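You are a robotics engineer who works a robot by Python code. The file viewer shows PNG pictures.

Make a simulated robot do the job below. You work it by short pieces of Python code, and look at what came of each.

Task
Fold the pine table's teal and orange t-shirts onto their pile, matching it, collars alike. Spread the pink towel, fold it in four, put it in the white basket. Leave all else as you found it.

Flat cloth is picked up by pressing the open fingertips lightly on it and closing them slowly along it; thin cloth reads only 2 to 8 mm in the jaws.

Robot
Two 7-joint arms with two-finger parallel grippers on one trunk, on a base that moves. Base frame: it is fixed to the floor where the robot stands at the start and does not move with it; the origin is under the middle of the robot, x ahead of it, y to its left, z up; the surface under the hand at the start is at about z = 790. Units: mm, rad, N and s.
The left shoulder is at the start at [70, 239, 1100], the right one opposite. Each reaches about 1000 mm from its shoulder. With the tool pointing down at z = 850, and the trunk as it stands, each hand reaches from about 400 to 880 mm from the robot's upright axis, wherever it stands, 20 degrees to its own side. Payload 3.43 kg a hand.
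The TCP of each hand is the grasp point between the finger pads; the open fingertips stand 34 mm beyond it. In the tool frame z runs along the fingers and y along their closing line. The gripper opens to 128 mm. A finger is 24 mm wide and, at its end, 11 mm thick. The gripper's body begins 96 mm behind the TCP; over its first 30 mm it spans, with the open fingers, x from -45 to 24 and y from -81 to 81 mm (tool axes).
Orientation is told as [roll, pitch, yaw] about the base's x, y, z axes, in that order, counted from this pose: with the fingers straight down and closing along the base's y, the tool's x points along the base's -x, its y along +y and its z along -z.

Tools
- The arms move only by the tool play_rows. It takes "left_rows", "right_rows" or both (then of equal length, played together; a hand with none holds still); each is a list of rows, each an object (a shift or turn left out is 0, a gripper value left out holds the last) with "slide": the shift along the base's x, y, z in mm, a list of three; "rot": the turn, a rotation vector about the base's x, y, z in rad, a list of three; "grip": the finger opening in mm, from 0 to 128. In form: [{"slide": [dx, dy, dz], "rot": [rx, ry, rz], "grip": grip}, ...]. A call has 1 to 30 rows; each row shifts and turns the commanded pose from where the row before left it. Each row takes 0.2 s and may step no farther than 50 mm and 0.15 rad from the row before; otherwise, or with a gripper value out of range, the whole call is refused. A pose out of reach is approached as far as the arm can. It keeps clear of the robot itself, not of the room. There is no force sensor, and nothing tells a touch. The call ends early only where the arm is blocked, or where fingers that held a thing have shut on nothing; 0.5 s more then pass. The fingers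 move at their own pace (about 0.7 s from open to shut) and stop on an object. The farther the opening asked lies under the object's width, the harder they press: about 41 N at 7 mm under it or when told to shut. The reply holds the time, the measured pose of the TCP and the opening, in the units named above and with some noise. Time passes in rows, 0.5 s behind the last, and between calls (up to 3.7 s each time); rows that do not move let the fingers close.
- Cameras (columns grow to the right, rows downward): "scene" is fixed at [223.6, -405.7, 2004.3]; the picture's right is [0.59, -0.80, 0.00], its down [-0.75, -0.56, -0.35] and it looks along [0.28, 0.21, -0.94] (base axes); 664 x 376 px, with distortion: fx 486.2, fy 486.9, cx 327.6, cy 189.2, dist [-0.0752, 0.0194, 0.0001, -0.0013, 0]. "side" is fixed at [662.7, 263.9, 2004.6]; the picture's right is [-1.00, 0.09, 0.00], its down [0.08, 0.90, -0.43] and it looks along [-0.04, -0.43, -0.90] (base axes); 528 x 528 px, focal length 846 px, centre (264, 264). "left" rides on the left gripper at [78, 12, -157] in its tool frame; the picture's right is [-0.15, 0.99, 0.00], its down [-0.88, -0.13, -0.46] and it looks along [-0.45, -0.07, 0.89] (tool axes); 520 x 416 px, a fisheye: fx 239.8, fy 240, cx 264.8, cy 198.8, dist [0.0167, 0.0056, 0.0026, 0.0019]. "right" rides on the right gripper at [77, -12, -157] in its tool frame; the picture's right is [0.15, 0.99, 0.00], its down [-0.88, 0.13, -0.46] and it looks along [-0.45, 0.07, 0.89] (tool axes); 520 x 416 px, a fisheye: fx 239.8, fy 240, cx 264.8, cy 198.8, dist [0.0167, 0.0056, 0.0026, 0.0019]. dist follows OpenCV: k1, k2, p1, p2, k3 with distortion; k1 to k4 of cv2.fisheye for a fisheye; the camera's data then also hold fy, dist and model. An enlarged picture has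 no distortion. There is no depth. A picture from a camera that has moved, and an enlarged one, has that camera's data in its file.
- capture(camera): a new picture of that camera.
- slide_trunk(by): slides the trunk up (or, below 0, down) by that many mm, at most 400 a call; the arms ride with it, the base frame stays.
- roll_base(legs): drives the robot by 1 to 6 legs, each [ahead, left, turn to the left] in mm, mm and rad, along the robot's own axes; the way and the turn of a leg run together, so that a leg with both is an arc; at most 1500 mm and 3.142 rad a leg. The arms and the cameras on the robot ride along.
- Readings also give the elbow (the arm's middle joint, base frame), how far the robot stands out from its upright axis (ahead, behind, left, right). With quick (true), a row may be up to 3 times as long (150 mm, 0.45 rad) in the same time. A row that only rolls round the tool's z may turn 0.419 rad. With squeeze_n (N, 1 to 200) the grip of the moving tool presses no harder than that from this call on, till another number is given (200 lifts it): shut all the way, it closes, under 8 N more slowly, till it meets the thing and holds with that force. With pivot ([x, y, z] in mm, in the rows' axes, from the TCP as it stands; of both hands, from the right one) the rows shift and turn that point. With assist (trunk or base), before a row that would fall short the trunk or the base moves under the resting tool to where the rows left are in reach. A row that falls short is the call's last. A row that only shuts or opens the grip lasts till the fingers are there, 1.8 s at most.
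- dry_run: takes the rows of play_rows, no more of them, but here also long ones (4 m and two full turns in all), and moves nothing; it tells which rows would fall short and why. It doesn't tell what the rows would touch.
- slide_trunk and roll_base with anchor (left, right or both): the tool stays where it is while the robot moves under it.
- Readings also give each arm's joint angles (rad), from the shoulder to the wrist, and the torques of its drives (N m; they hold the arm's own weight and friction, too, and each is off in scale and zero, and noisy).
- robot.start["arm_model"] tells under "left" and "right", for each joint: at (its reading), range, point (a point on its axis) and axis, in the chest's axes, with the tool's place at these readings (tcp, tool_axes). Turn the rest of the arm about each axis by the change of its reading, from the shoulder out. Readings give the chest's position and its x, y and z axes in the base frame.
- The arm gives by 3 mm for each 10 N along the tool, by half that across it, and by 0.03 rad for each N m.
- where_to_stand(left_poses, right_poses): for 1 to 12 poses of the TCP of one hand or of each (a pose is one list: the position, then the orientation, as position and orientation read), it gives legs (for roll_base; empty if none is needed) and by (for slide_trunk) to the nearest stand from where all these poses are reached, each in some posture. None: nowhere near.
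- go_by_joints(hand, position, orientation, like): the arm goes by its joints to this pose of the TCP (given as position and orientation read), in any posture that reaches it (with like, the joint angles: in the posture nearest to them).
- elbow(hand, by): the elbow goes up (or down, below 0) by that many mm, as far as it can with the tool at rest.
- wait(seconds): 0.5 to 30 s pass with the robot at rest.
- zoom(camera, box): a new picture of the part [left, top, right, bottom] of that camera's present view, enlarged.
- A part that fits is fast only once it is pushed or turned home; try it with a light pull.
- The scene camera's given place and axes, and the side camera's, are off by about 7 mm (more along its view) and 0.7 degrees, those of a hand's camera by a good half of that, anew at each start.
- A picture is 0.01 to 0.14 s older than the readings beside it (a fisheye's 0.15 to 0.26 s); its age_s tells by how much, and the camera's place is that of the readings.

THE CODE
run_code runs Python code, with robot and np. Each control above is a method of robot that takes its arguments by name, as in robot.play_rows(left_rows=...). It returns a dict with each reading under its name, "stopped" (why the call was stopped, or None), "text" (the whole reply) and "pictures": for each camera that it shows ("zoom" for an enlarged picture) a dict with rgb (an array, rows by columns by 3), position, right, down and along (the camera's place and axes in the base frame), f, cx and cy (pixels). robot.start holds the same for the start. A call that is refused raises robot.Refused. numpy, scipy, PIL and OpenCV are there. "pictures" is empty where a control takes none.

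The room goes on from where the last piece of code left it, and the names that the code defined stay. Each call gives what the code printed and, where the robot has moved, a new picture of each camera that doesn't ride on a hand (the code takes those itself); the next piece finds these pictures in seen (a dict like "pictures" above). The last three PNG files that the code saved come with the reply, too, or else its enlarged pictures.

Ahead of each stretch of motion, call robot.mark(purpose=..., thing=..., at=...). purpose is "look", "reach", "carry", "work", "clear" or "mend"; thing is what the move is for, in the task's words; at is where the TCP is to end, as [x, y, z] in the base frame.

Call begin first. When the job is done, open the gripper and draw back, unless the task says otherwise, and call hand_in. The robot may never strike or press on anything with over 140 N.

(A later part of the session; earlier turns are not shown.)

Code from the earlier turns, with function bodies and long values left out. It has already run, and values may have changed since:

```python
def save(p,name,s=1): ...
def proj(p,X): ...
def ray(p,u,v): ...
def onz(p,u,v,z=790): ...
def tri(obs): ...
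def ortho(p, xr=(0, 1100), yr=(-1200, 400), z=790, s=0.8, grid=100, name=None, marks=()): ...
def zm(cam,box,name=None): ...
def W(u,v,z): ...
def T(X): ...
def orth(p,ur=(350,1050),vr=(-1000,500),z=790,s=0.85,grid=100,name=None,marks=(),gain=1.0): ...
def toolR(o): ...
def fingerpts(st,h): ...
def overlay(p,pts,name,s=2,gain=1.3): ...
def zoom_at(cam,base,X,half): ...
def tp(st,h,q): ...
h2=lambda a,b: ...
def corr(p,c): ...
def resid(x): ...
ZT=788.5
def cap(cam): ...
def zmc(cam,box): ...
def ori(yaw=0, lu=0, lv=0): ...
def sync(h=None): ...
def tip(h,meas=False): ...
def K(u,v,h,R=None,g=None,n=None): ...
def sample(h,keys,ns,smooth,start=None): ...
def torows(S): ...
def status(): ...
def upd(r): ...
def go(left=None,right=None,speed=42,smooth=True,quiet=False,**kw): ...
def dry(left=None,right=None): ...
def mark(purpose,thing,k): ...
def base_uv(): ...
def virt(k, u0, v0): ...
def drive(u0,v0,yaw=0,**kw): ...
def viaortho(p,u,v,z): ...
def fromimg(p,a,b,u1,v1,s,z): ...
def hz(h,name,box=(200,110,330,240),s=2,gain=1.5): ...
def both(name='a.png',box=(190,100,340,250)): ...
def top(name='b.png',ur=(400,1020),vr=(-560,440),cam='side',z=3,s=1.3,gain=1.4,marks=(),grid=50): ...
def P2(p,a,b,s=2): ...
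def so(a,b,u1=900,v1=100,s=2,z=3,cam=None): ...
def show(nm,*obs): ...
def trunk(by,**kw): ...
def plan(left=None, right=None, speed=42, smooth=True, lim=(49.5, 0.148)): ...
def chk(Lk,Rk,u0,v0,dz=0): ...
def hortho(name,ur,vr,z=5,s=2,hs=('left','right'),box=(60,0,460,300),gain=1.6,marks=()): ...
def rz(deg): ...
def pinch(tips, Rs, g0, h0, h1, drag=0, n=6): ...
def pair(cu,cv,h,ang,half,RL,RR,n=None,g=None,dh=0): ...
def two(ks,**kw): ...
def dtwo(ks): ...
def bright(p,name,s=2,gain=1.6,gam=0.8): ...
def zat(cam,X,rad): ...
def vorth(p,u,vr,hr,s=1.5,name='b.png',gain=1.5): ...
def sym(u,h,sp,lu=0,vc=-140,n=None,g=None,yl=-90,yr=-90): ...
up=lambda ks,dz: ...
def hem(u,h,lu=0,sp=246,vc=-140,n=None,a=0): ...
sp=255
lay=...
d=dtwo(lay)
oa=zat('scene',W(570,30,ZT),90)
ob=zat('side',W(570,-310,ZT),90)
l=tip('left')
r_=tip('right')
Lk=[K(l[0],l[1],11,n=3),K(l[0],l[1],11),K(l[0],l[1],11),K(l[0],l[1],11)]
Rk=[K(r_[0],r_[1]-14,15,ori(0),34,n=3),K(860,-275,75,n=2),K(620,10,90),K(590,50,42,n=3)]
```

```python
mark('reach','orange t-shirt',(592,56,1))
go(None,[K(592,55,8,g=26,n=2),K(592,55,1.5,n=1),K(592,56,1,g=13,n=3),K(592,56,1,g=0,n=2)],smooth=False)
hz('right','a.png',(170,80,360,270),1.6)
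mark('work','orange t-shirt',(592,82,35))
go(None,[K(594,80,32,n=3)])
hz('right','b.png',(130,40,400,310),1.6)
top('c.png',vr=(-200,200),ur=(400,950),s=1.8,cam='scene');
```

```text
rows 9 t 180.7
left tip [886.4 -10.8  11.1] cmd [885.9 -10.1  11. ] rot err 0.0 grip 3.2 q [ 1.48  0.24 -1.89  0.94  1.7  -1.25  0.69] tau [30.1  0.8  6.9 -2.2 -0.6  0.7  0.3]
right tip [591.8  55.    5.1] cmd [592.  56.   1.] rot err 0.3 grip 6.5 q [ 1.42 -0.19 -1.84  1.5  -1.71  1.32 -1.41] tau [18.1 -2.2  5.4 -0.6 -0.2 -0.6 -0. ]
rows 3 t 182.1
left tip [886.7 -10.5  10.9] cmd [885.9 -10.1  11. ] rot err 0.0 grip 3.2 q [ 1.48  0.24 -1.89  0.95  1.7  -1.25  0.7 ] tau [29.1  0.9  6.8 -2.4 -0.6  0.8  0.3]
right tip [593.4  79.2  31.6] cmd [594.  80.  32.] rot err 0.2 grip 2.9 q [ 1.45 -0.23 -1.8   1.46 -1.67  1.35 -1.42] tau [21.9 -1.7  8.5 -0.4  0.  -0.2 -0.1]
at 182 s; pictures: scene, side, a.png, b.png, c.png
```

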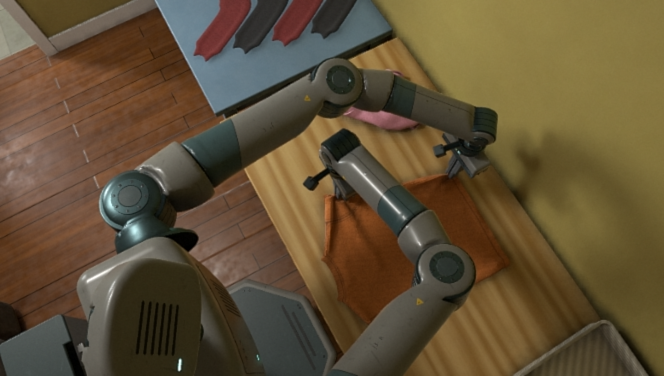

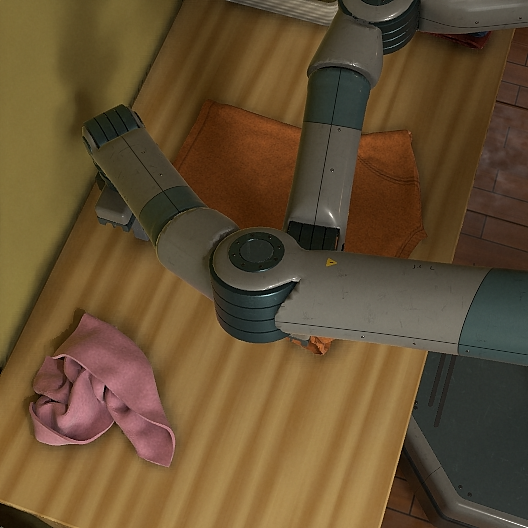

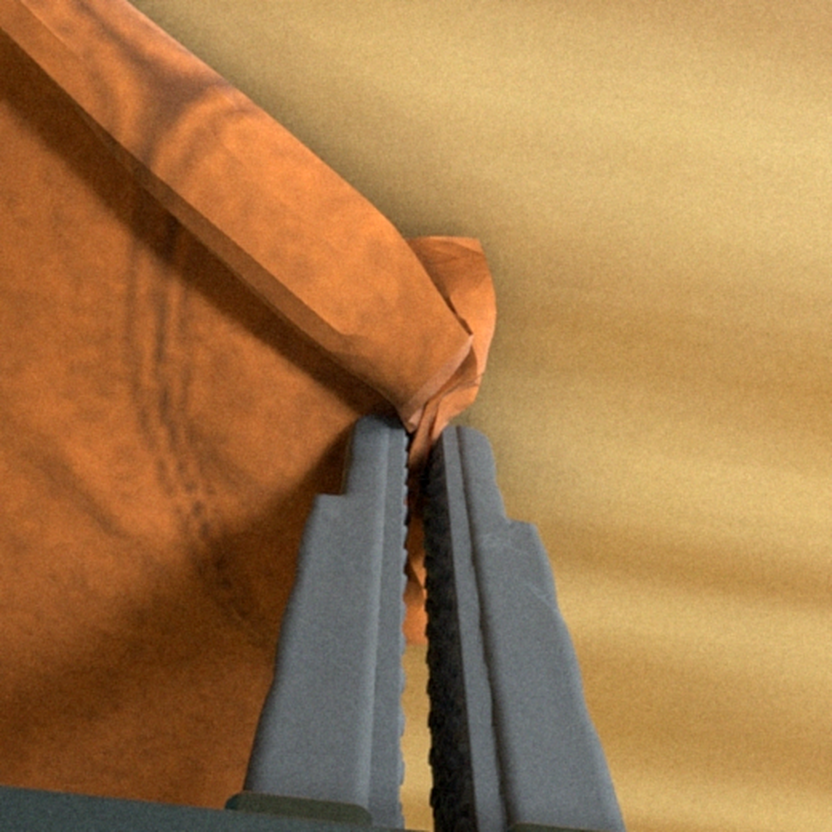

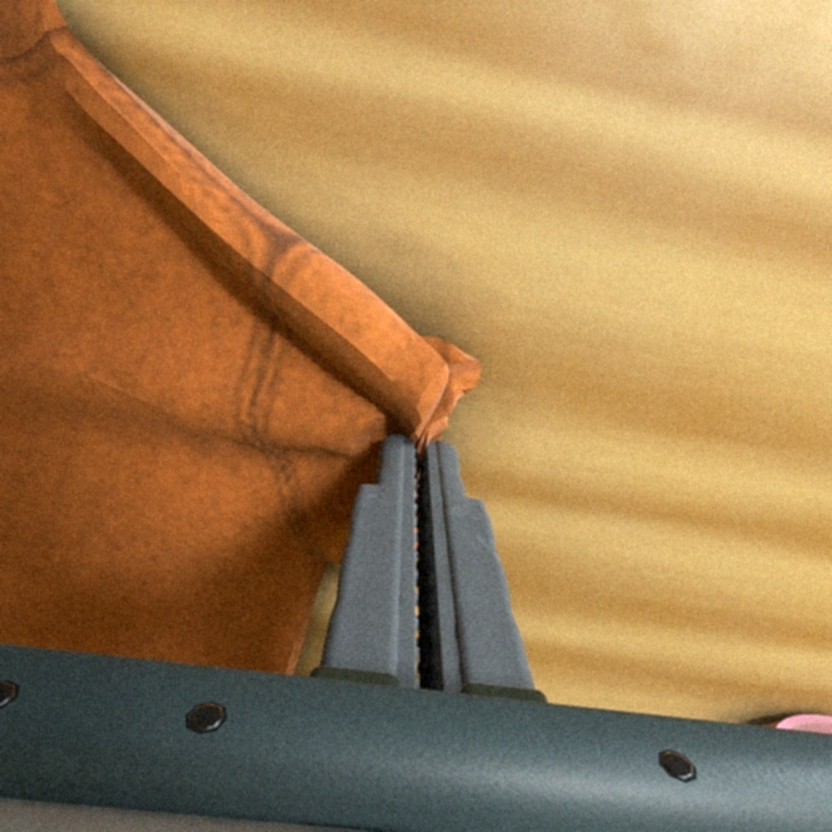

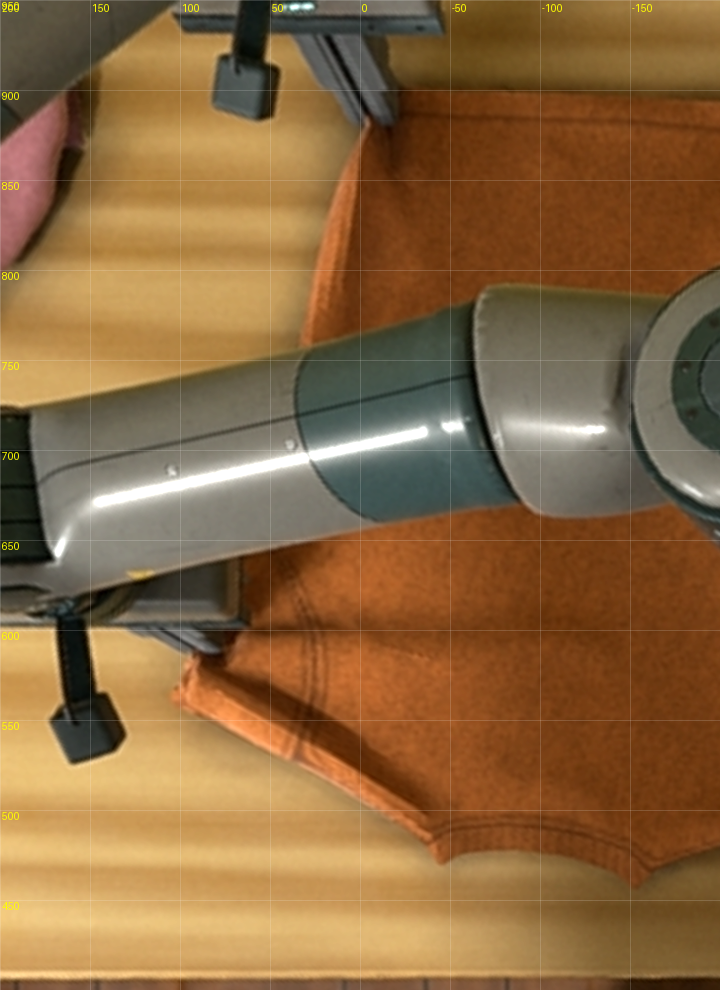

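```python
mark('work','orange t-shirt',(578,-121,32))
Lk=[K(885,-20,28,ori(-2,-5,-6),n=2),K(883,-46,43,ori(-4,-12,-22),n=3),K(881,-74,35,ori(-5,-18,-36),n=3),K(880,-85,24,ori(-5,-20,-42),n=2)]
Rk=[K(591,50,68,ori(-2,0,-6)),K(586,-22,96,ori(-4,0,-22)),K(580,-92,66,ori(-5,0,-38)),K(578,-121,32,ori(-5,0,-45))]
go(Lk,Rk)
both(box=(130,40,400,310))
top('b.png',vr=(-400,100),ur=(400,950),s=1.8);top('c.png',vr=(-400,100),ur=(400,950),s=1.8,cam='scene');
```

```text
rows 10 t 185.8
left tip [880.4 -85.1  23.8] cmd [880. -85.  24.] rot err 0.4 grip 3.2 q [ 1.43 -0.23 -2.15  0.8   1.2  -1.59  1.08] tau [27.8 -0.9  4.6 -4.6 -1.2 -0.   0.2]
right tip [ 577.8 -121.5   31.3] cmd [ 578. -121.   32.] rot err 0.4 grip 2.9 q [ 1.16  0.71 -1.7   2.13 -1.95  0.63 -1.64] tau [17.7  3.3  7.5  3.9  0.1 -0.8  0. ]
at 186 s; pictures: scene, side, a.png, b.png, c.png
```

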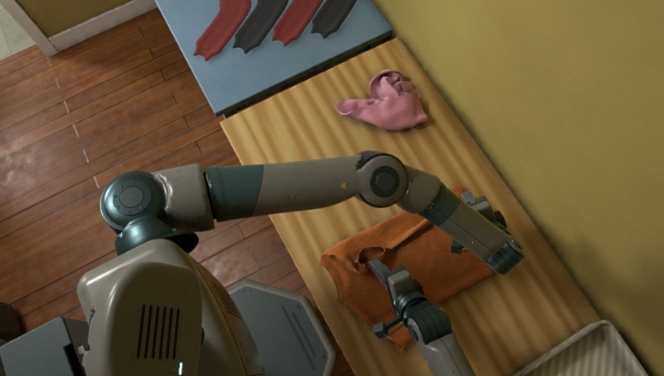

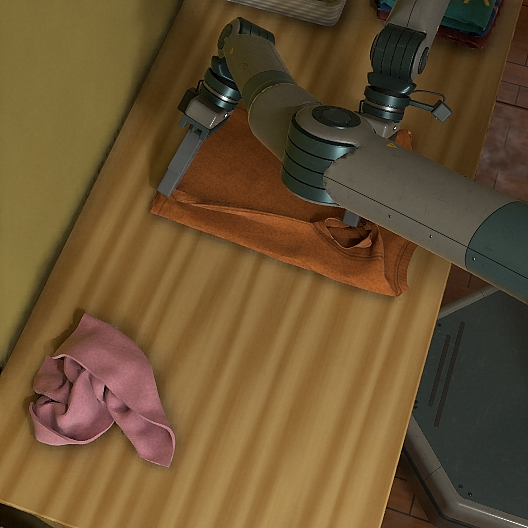

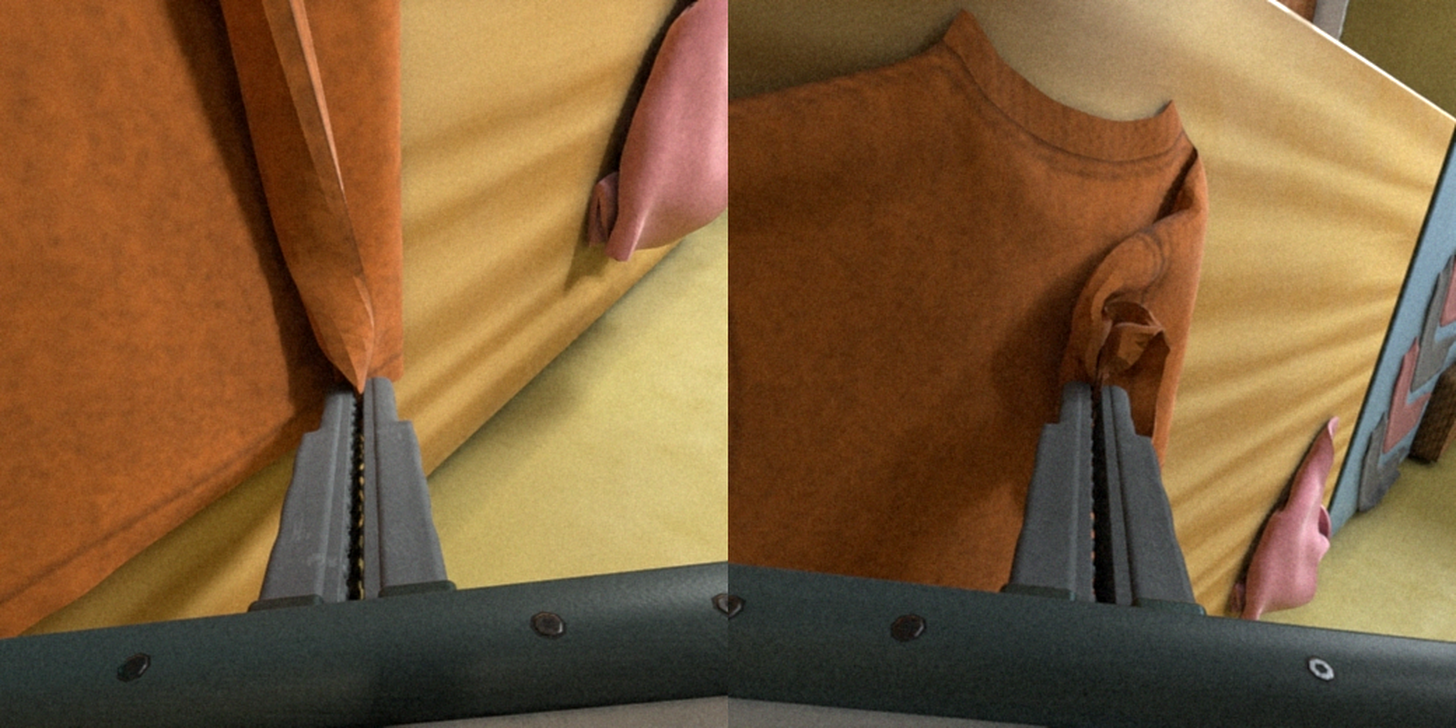

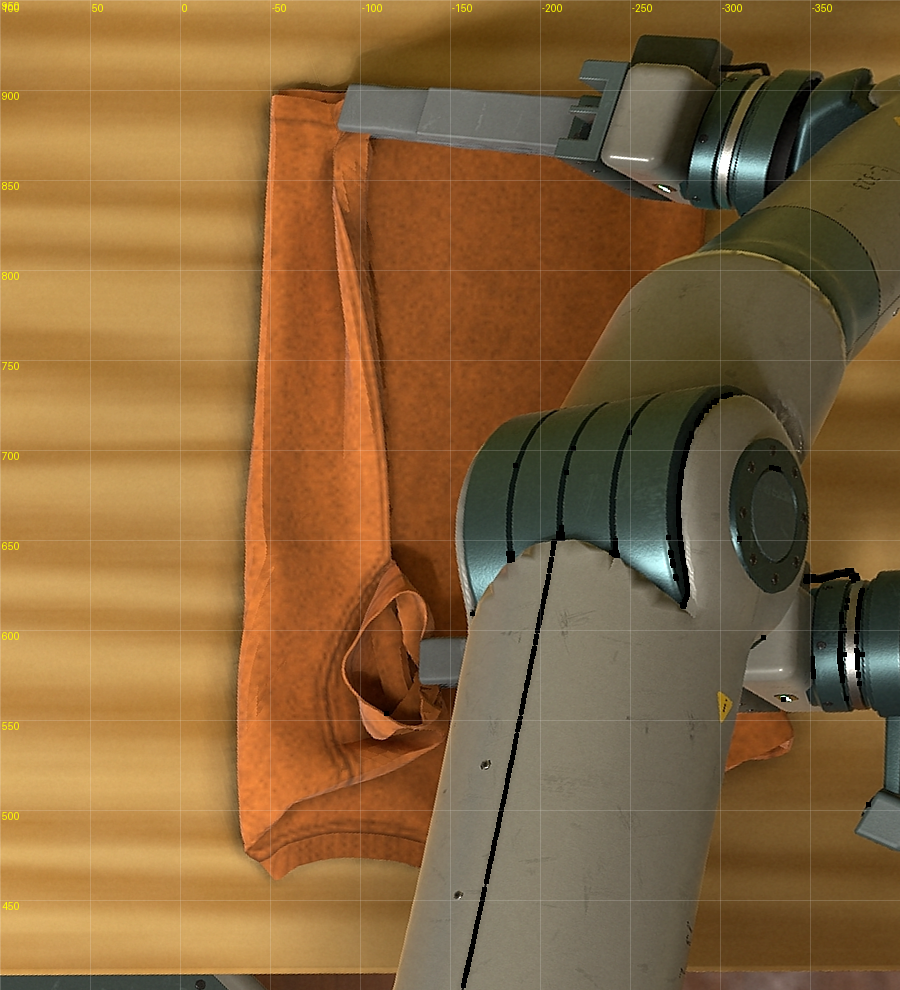

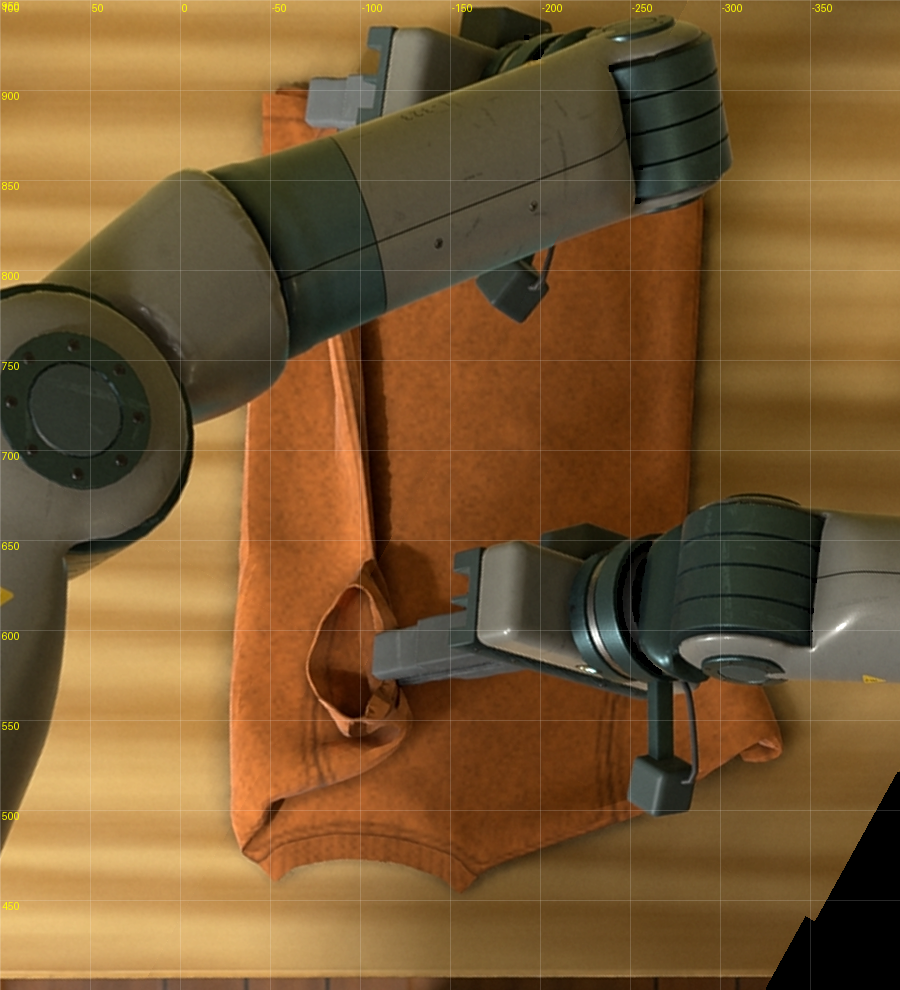

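```python
mark('clear','orange t-shirt',(575,-170,60))
Lk=[K(880,-85,24,n=2),K(880,-85,25,g=20,n=2),K(879,-100,22,ori(-5,-12,-15),26,n=4),K(877,-130,19,ori(-5,-6,0),26,n=3),K(870,-142,60,n=2)]
Rk=[K(579,-106,33,n=2),K(579,-106,35,g=24,n=2),K(578,-116,32,ori(-5,0,-15),50,n=4),K(574,-175,26,ori(-5),50,n=3),K(574,-190,62,n=2)]
go(Lk,Rk)
hz('right','a.png',(200,40,440,280))
top('b.png',vr=(-400,100),ur=(400,950),s=1.8);top('c.png',vr=(-400,100),ur=(400,950),s=1.8,cam='scene');
```

```text
rows 13 t 189.8
left tip [ 871.  -141.    59.9] cmd [ 870. -142.   60.] rot err 0.3 grip 25.9 q [ 1.48  0.11 -1.71  1.08  1.46 -1.34  0.9 ] tau [29.8 -0.3  8.5 -1.5 -0.7  0.6  0.2]
right tip [ 573.2 -189.6   61. ] cmd [ 574. -190.   62.] rot err 0.2 grip 49.7 q [ 1.5   0.4  -1.81  2.15 -1.77  1.38 -1.28] tau [21.6  0.   7.9  0.5  0.1  0.1 -0. ]
at 190 s; pictures: scene, side, a.png, b.png, c.png
```

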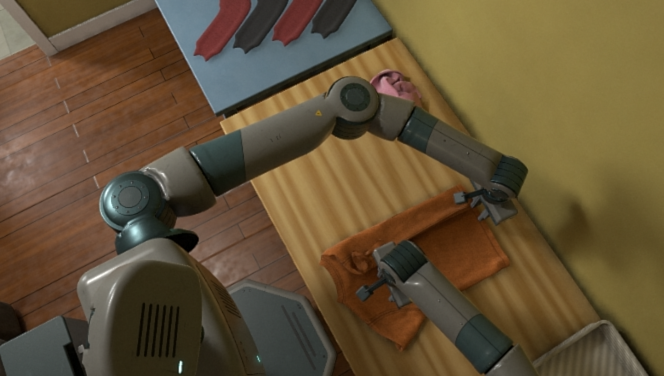

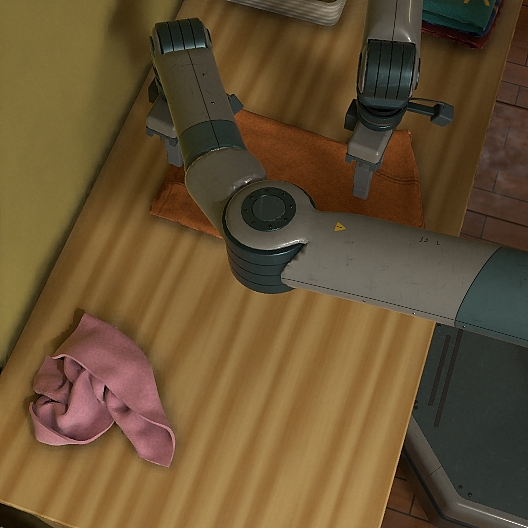

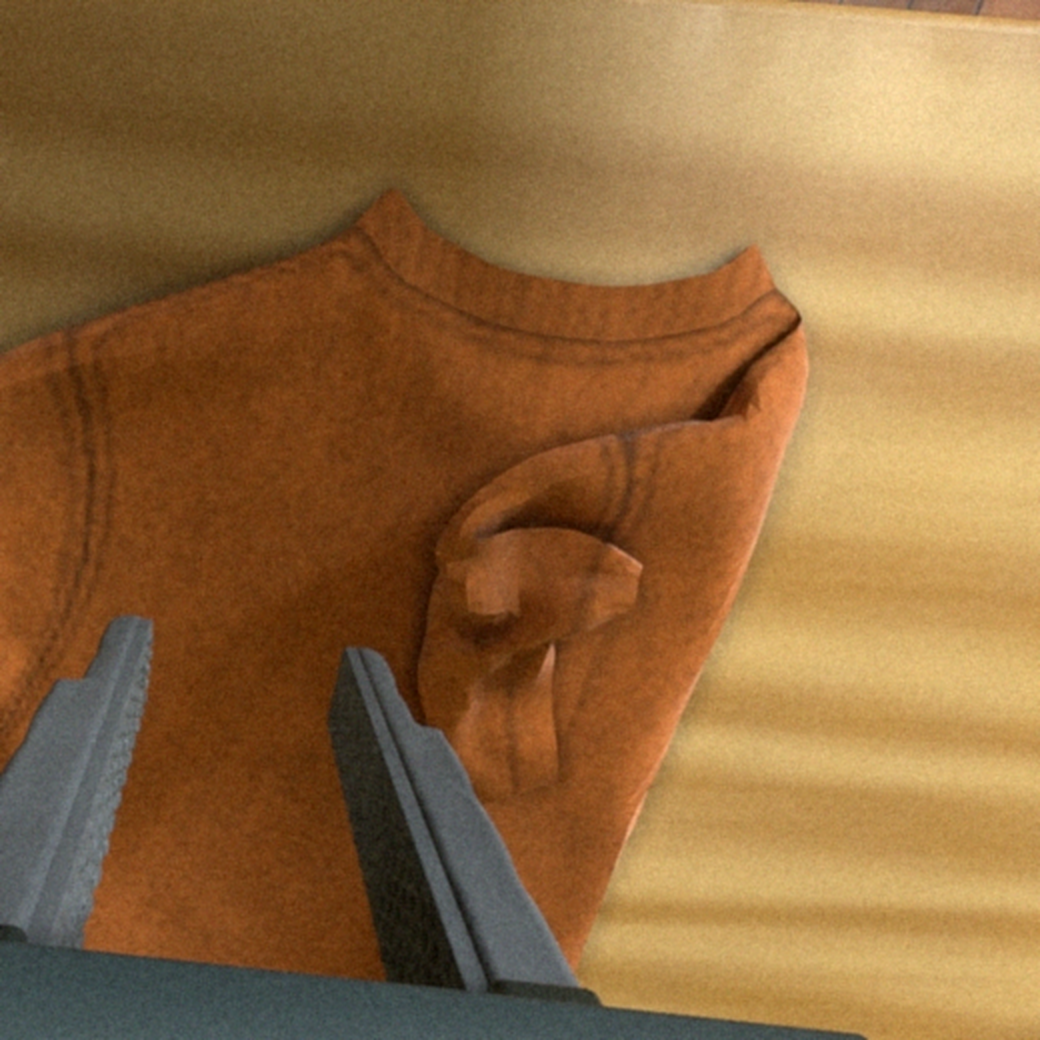

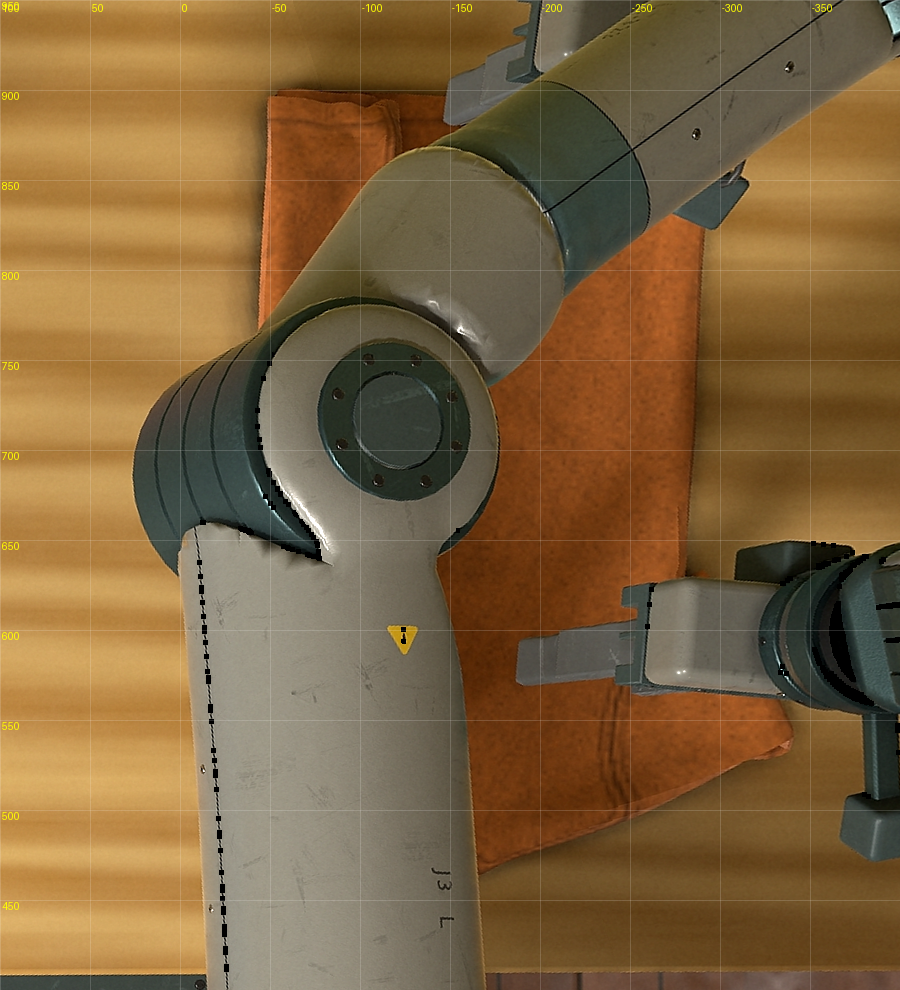

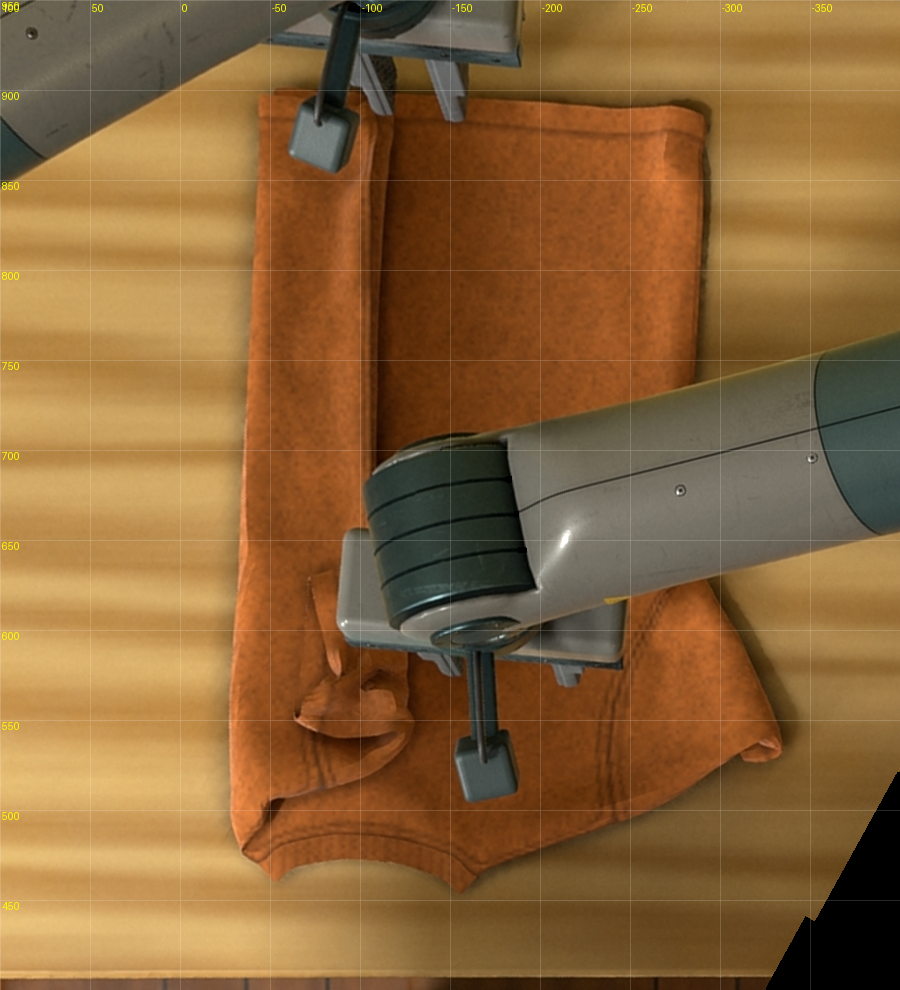

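```python
pr,_=hz('right','a.png',(290,120,390,230))
sc=zat('scene',W(570,-90,ZT+15),80);bright(sc,'b.png',2,1.3)
pl=zat('left',W(570,-90,ZT+15),80);bright(pl,'c.png',2,1.4)
```

```text
Traceback (most recent call last):
  File "code75", line 4, in <module>
    pl=zat('left',W(570,-90,ZT+15),80);bright(pl,'c.png',2,1.4)
  File "code43", line 7, in zat
    return zmc(cam,[max(0,u-k),max(0,v-k),min(w,u+k),min(h,v+k)])
  File "code8", line 7, in zmc
    def zmc(cam,box): return corr(robot.zoom(camera=cam,box=[int(b) for b in box])['pictures']['zoom'],CAL[cam])
                                  ~~~~~~~~~~^^^^^^^^^^^^^^^^^^^^^^^^^^^^^^^^^^^^^^
Refused: -81 is not a number from 0 to 416
at 190 s; pictures: a.png, b.png
```

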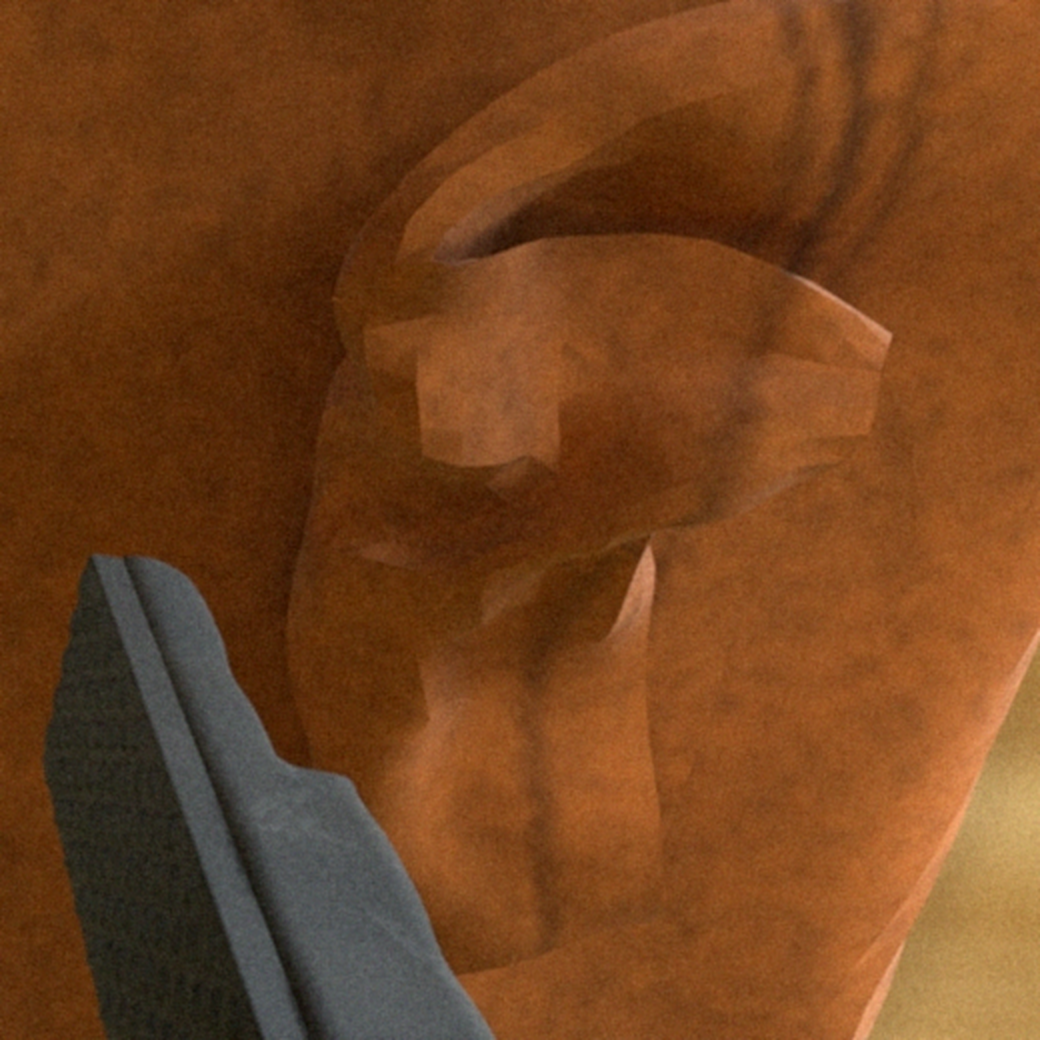

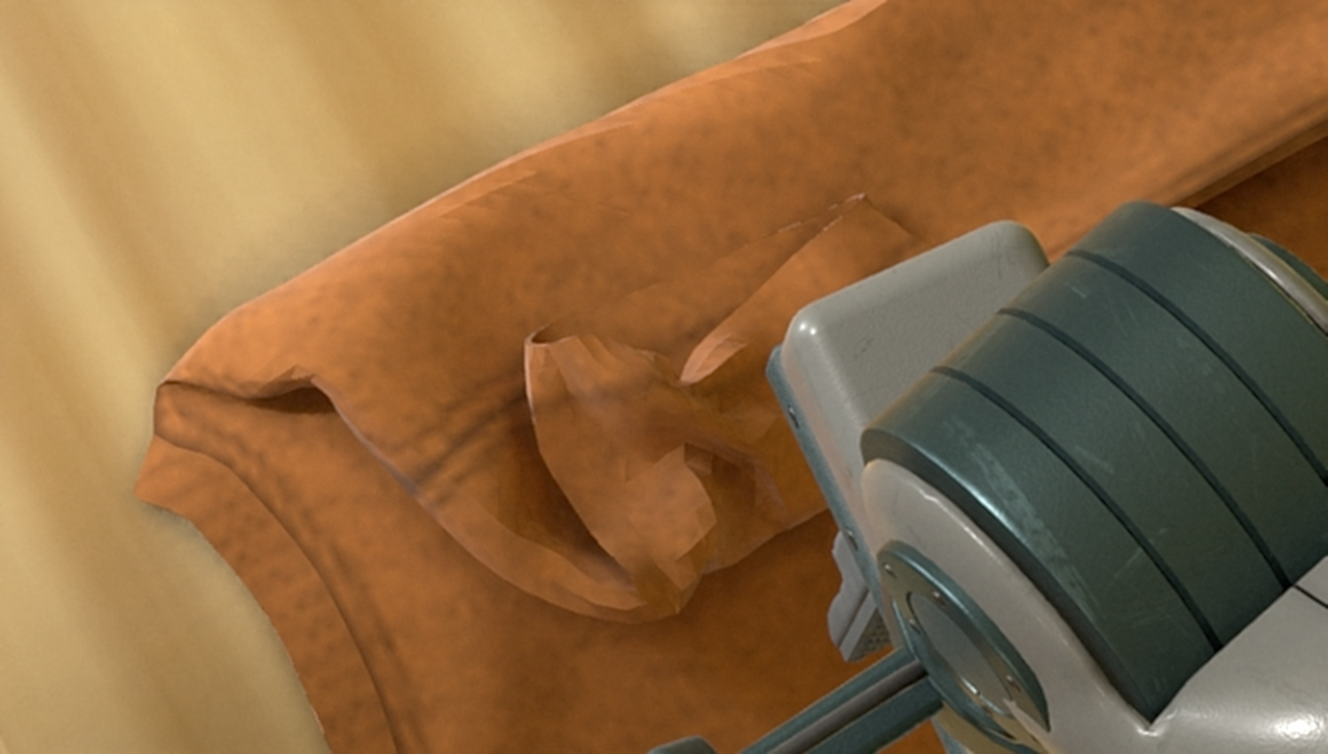

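```python
show('tip',P2(pr,891,338),P2(sc,530,343))
show('lowcuff',P2(pr,651,538),P2(sc,683,382))
show('bump',P2(pr,530,458),P2(sc,686,447))
show('bump2',P2(pr,423,450),P2(sc,714,520))
show('seam',P2(pr,800,10),P2(sc,425,485))
```

```text
tip [546.9 -68.9  23.8] [array([-0.4,  0.8]), array([-0.4, -0. ])]
lowcuff [570.1 -92.6  29.3] [array([ 0.1, -0.1]), array([ 0.1, -0.2])]
bump [ 566.3 -102.4   13.6] [array([ 0.1, -0.1]), array([ 0.1, -0.2])]
bump2 [ 561.2 -120.8   28.9] [array([ 0.6, -0.7]), array([ 0.5, -0.1])]
seam [514.3 -82.1   9.3] [array([-0.1,  1.2]), array([-0.5,  0.2])]
at 190 s; pictures: none, as the robot has not moved
```

```python
OF=ori(-90,0,15)
Lk=[K(830,-90,90,ori(-20),n=3),K(640,-50,95,ori(-70,0,10),34),K(552,-70,48,OF,36),K(552,-77,17,n=3)]
Rk=[K(590,-290,95,n=3),K(780,-320,95,ori(-3),36),K(872,-277,40,ori(-3),36),K(874,-276,24,n=3)]
d=dry(Lk+[K(560,-125,60,ori(-90,0,-10)),K(572,-180,22,ori(-90,0,-30))],Rk+[Rk[-1]]*2)
if d['text'].startswith('every'):
    mark('mend','orange t-shirt',(552,-77,17))
    go(Lk,Rk)
    both('b.png')
    go([K(552,-77,17,g=0,n=3)])
    both()
```

```text
every row is in reach
rows 16 t 194.2
left tip [553.4 -76.6  16.7] cmd [552. -77.  17.] rot err 0.3 grip 35.3 q [ 1.34  0.63 -1.8   2.25  1.15 -1.15  0.12] tau [19.4  1.8  8.4  1.9 -0.6  1.1  0.3]
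right tip [ 873.9 -276.4   23. ] cmd [ 874. -276.   24.] rot err 0.2 grip 35.6 q [ 1.45  0.3  -1.76  1.06 -1.57  1.31 -2.32] tau [27.8  0.7  7.3 -1.4  0.1 -0.  -0.1]
rows 4 t 196.0
left tip [553.2 -77.5  16.6] cmd [552. -77.  17.] rot err 0.3 grip 2.2 q [ 1.34  0.63 -1.8   2.24  1.16 -1.15  0.11] tau [19.5  2.2  7.5  0.8 -0.7  1.1  0.2]
right tip [ 873.9 -276.5   23.1] cmd [ 874. -276.   24.] rot err 0.2 grip 35.6 q [ 1.45  0.3  -1.76  1.06 -1.57  1.31 -2.32] tau [28.   0.2  6.9 -1.2  0.   0.  -0. ]
at 196 s; pictures: scene, side, b.png, a.png
```

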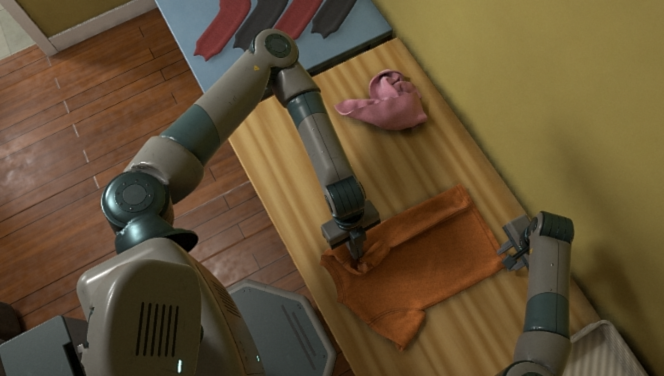

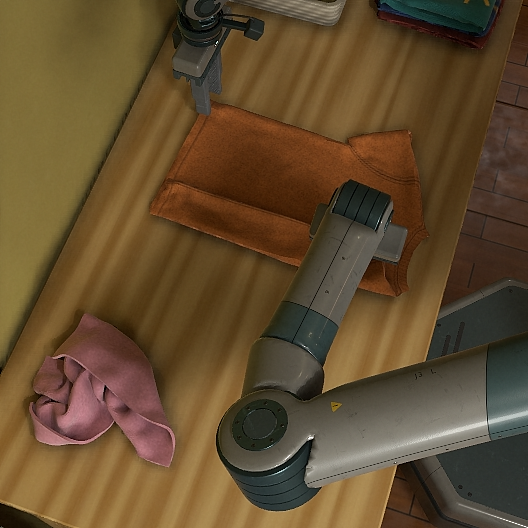

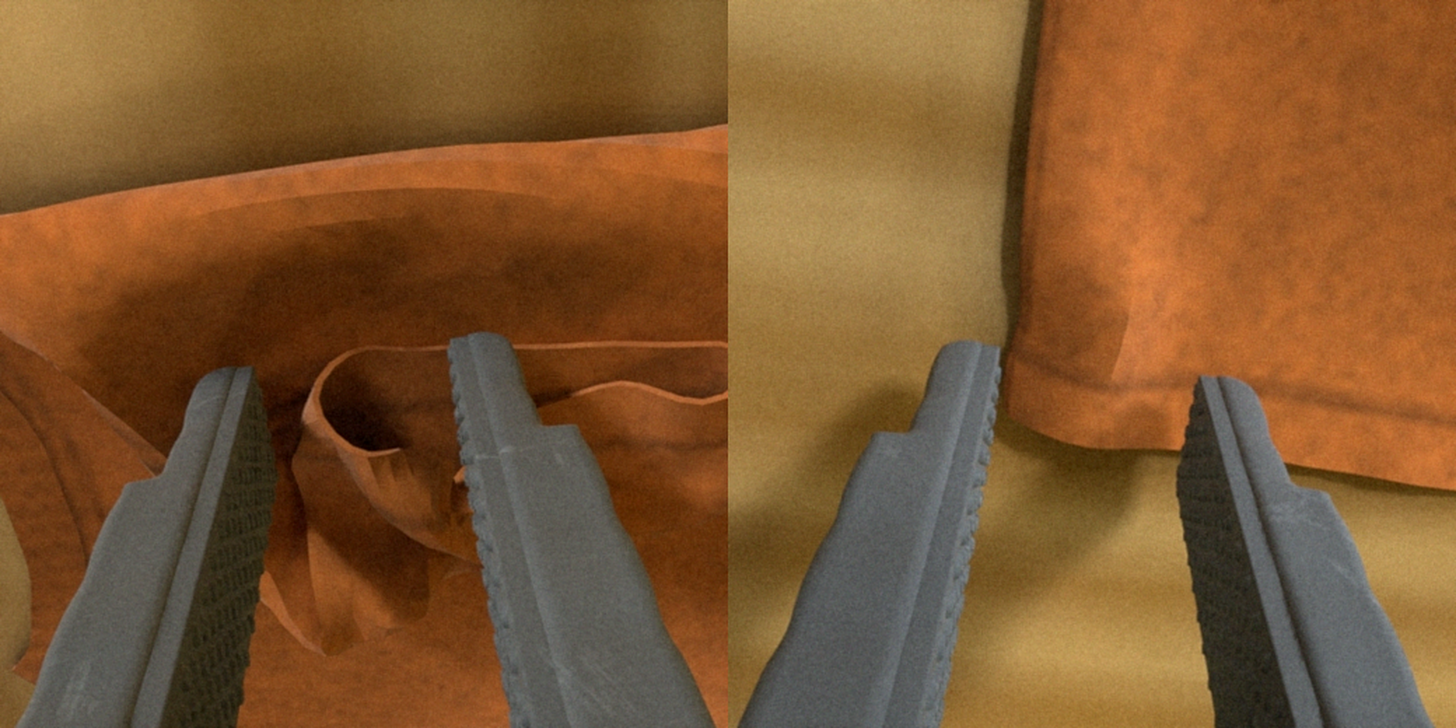

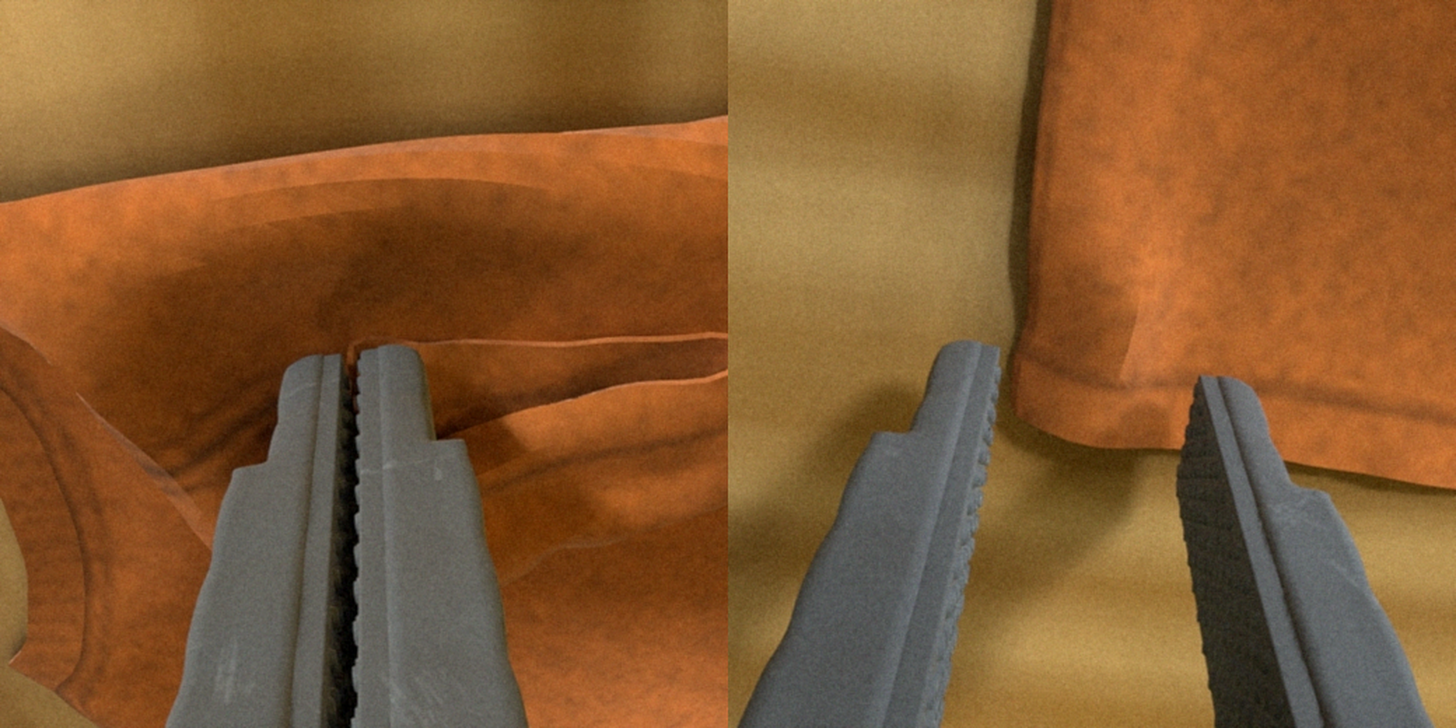

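```python
status()
import inspect
top('t1.png',(400,1000),(-420,100),cam='side')
top('t2.png',(400,1000),(-420,100),cam='scene')
```

```text
left tip [553.2 -77.5  16.6] cmd [552. -77.  17.] rot err 0.3 grip 2.2 q [ 1.34  0.63 -1.8   2.24  1.16 -1.15  0.11] tau [19.5  2.2  7.5  0.8 -0.7  1.1  0.2]
right tip [ 873.9 -276.5   23.1] cmd [ 874. -276.   24.] rot err 0.2 grip 35.6 q [ 1.45  0.3  -1.76  1.06 -1.57  1.31 -2.32] tau [28.   0.2  6.9 -1.2  0.   0.  -0. ]
at 196 s; pictures: t1.png, t2.png
```

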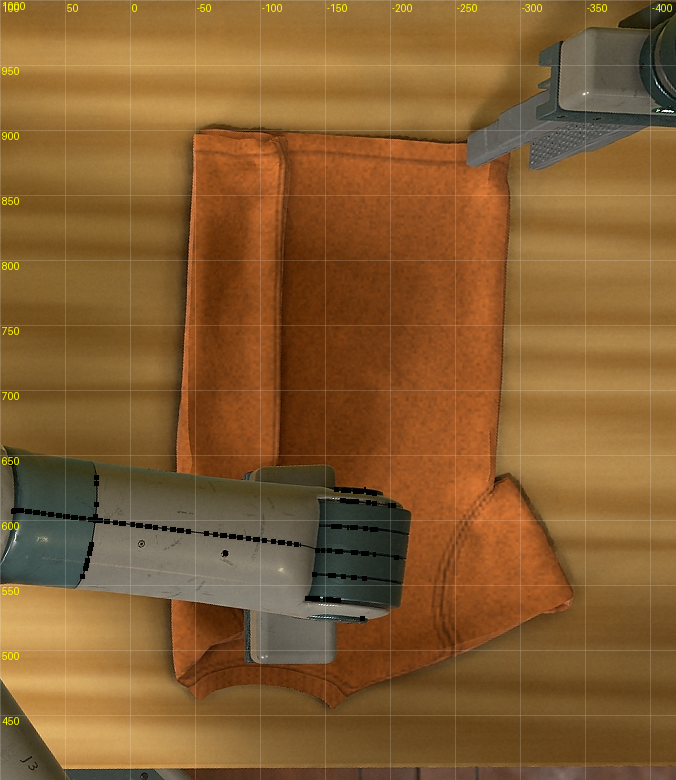

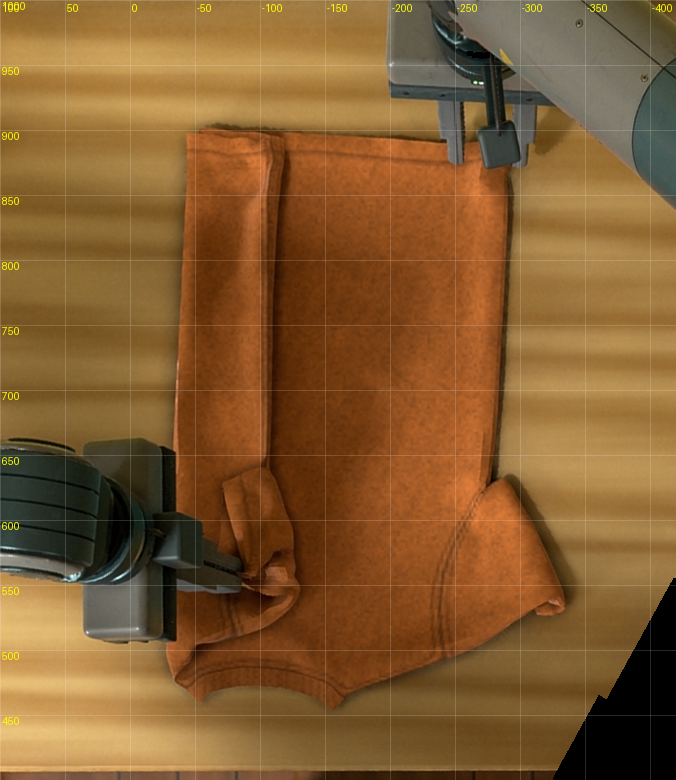

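```python
mark('work','orange t-shirt',(572,-178,22))
L=[K(560,-122,58,ori(-90,0,-8)),K(572,-176,24,ori(-90,0,-28))]
d=dry(L,None)
assert d['text'].startswith('every')
go(L,None)
top('t1.png',(430,700),(-360,10),cam='side',s=2.4)
top('t2.png',(430,700),(-360,10),cam='scene',s=2.4)
hz('left','a.png',(160,60,380,280),1.2)
```

```text
every row is in reach
rows 6 t 198.0
left tip [ 573.4 -176.3   24. ] cmd [ 572. -176.   24.] rot err 0.2 grip 2.2 q [ 1.45 -0.13 -1.92  1.64  1.53 -1.73  0.24] tau [22.2 -0.9  8.4 -0.6 -0.5  0.2  0.2]
right tip [ 874.  -277.    23.3] cmd [ 874. -276.   24.] rot err 0.1 grip 35.6 q [ 1.45  0.3  -1.76  1.06 -1.57  1.31 -2.32] tau [27.6  1.1  7.1 -1.4  0.1 -0.  -0. ]
at 198 s; pictures: scene, side, t1.png, t2.png, a.png
```

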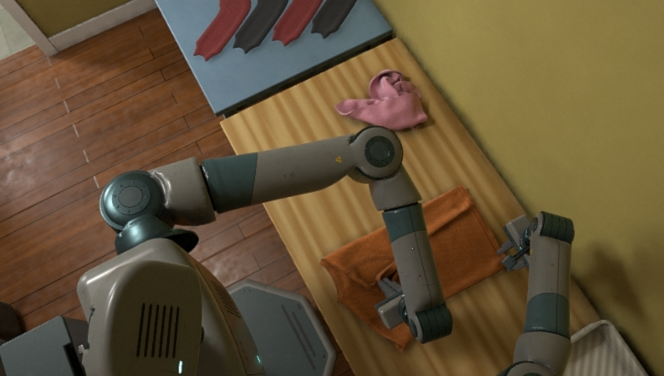

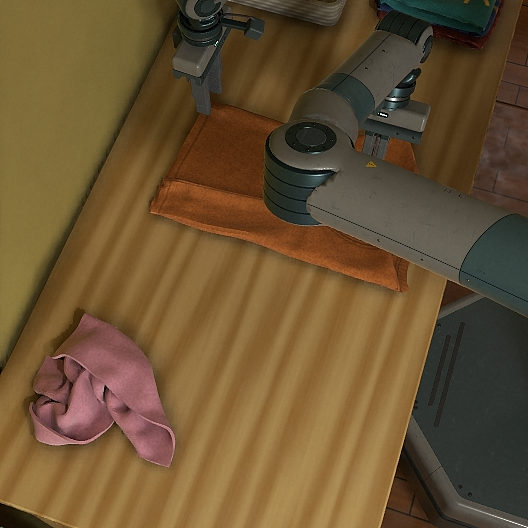

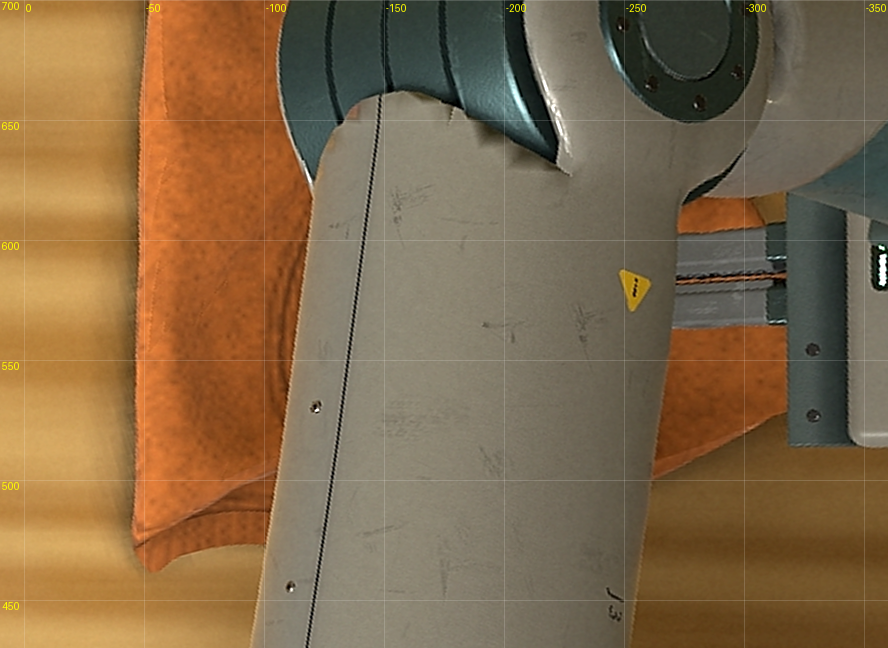

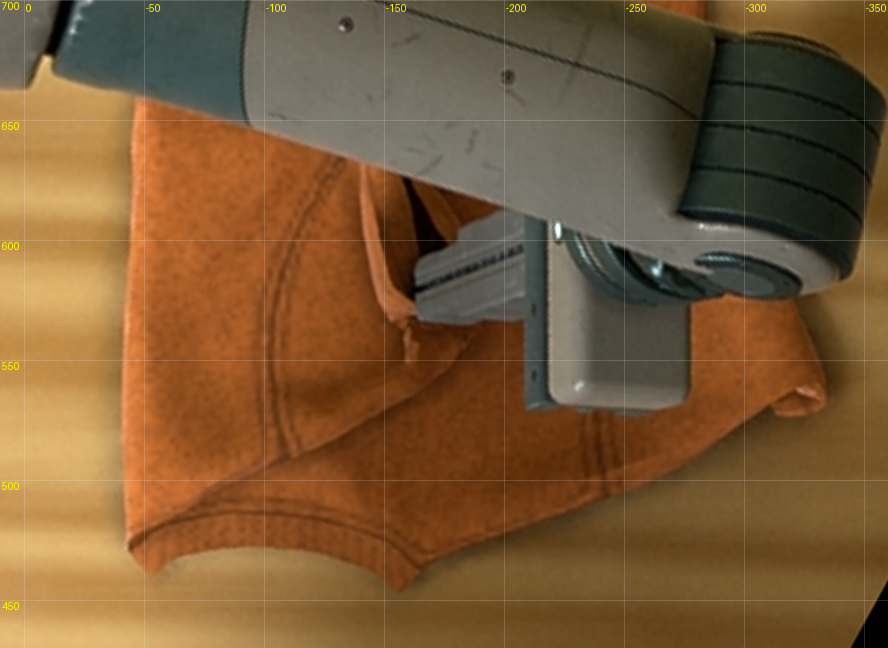

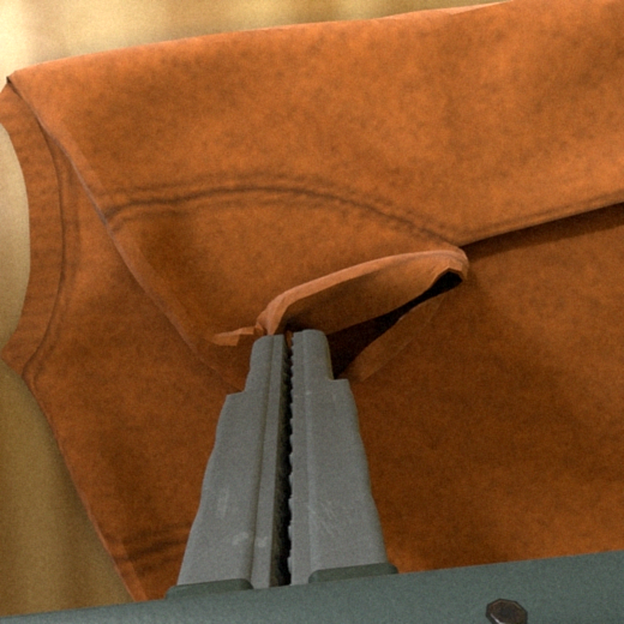

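```python
hz('left','a.png',(230,120,350,240),1.3,1.8)
p=zat('scene',W(585,-160,ZT+15),40); bright(p,'b.png',1.3,1.8)
hortho('c.png',(480,700),(-280,-20),z=10,s=3,hs=('left','right'),box=(0,0,520,416))
```

```text
at 198 s; pictures: a.png, b.png, c.png
```

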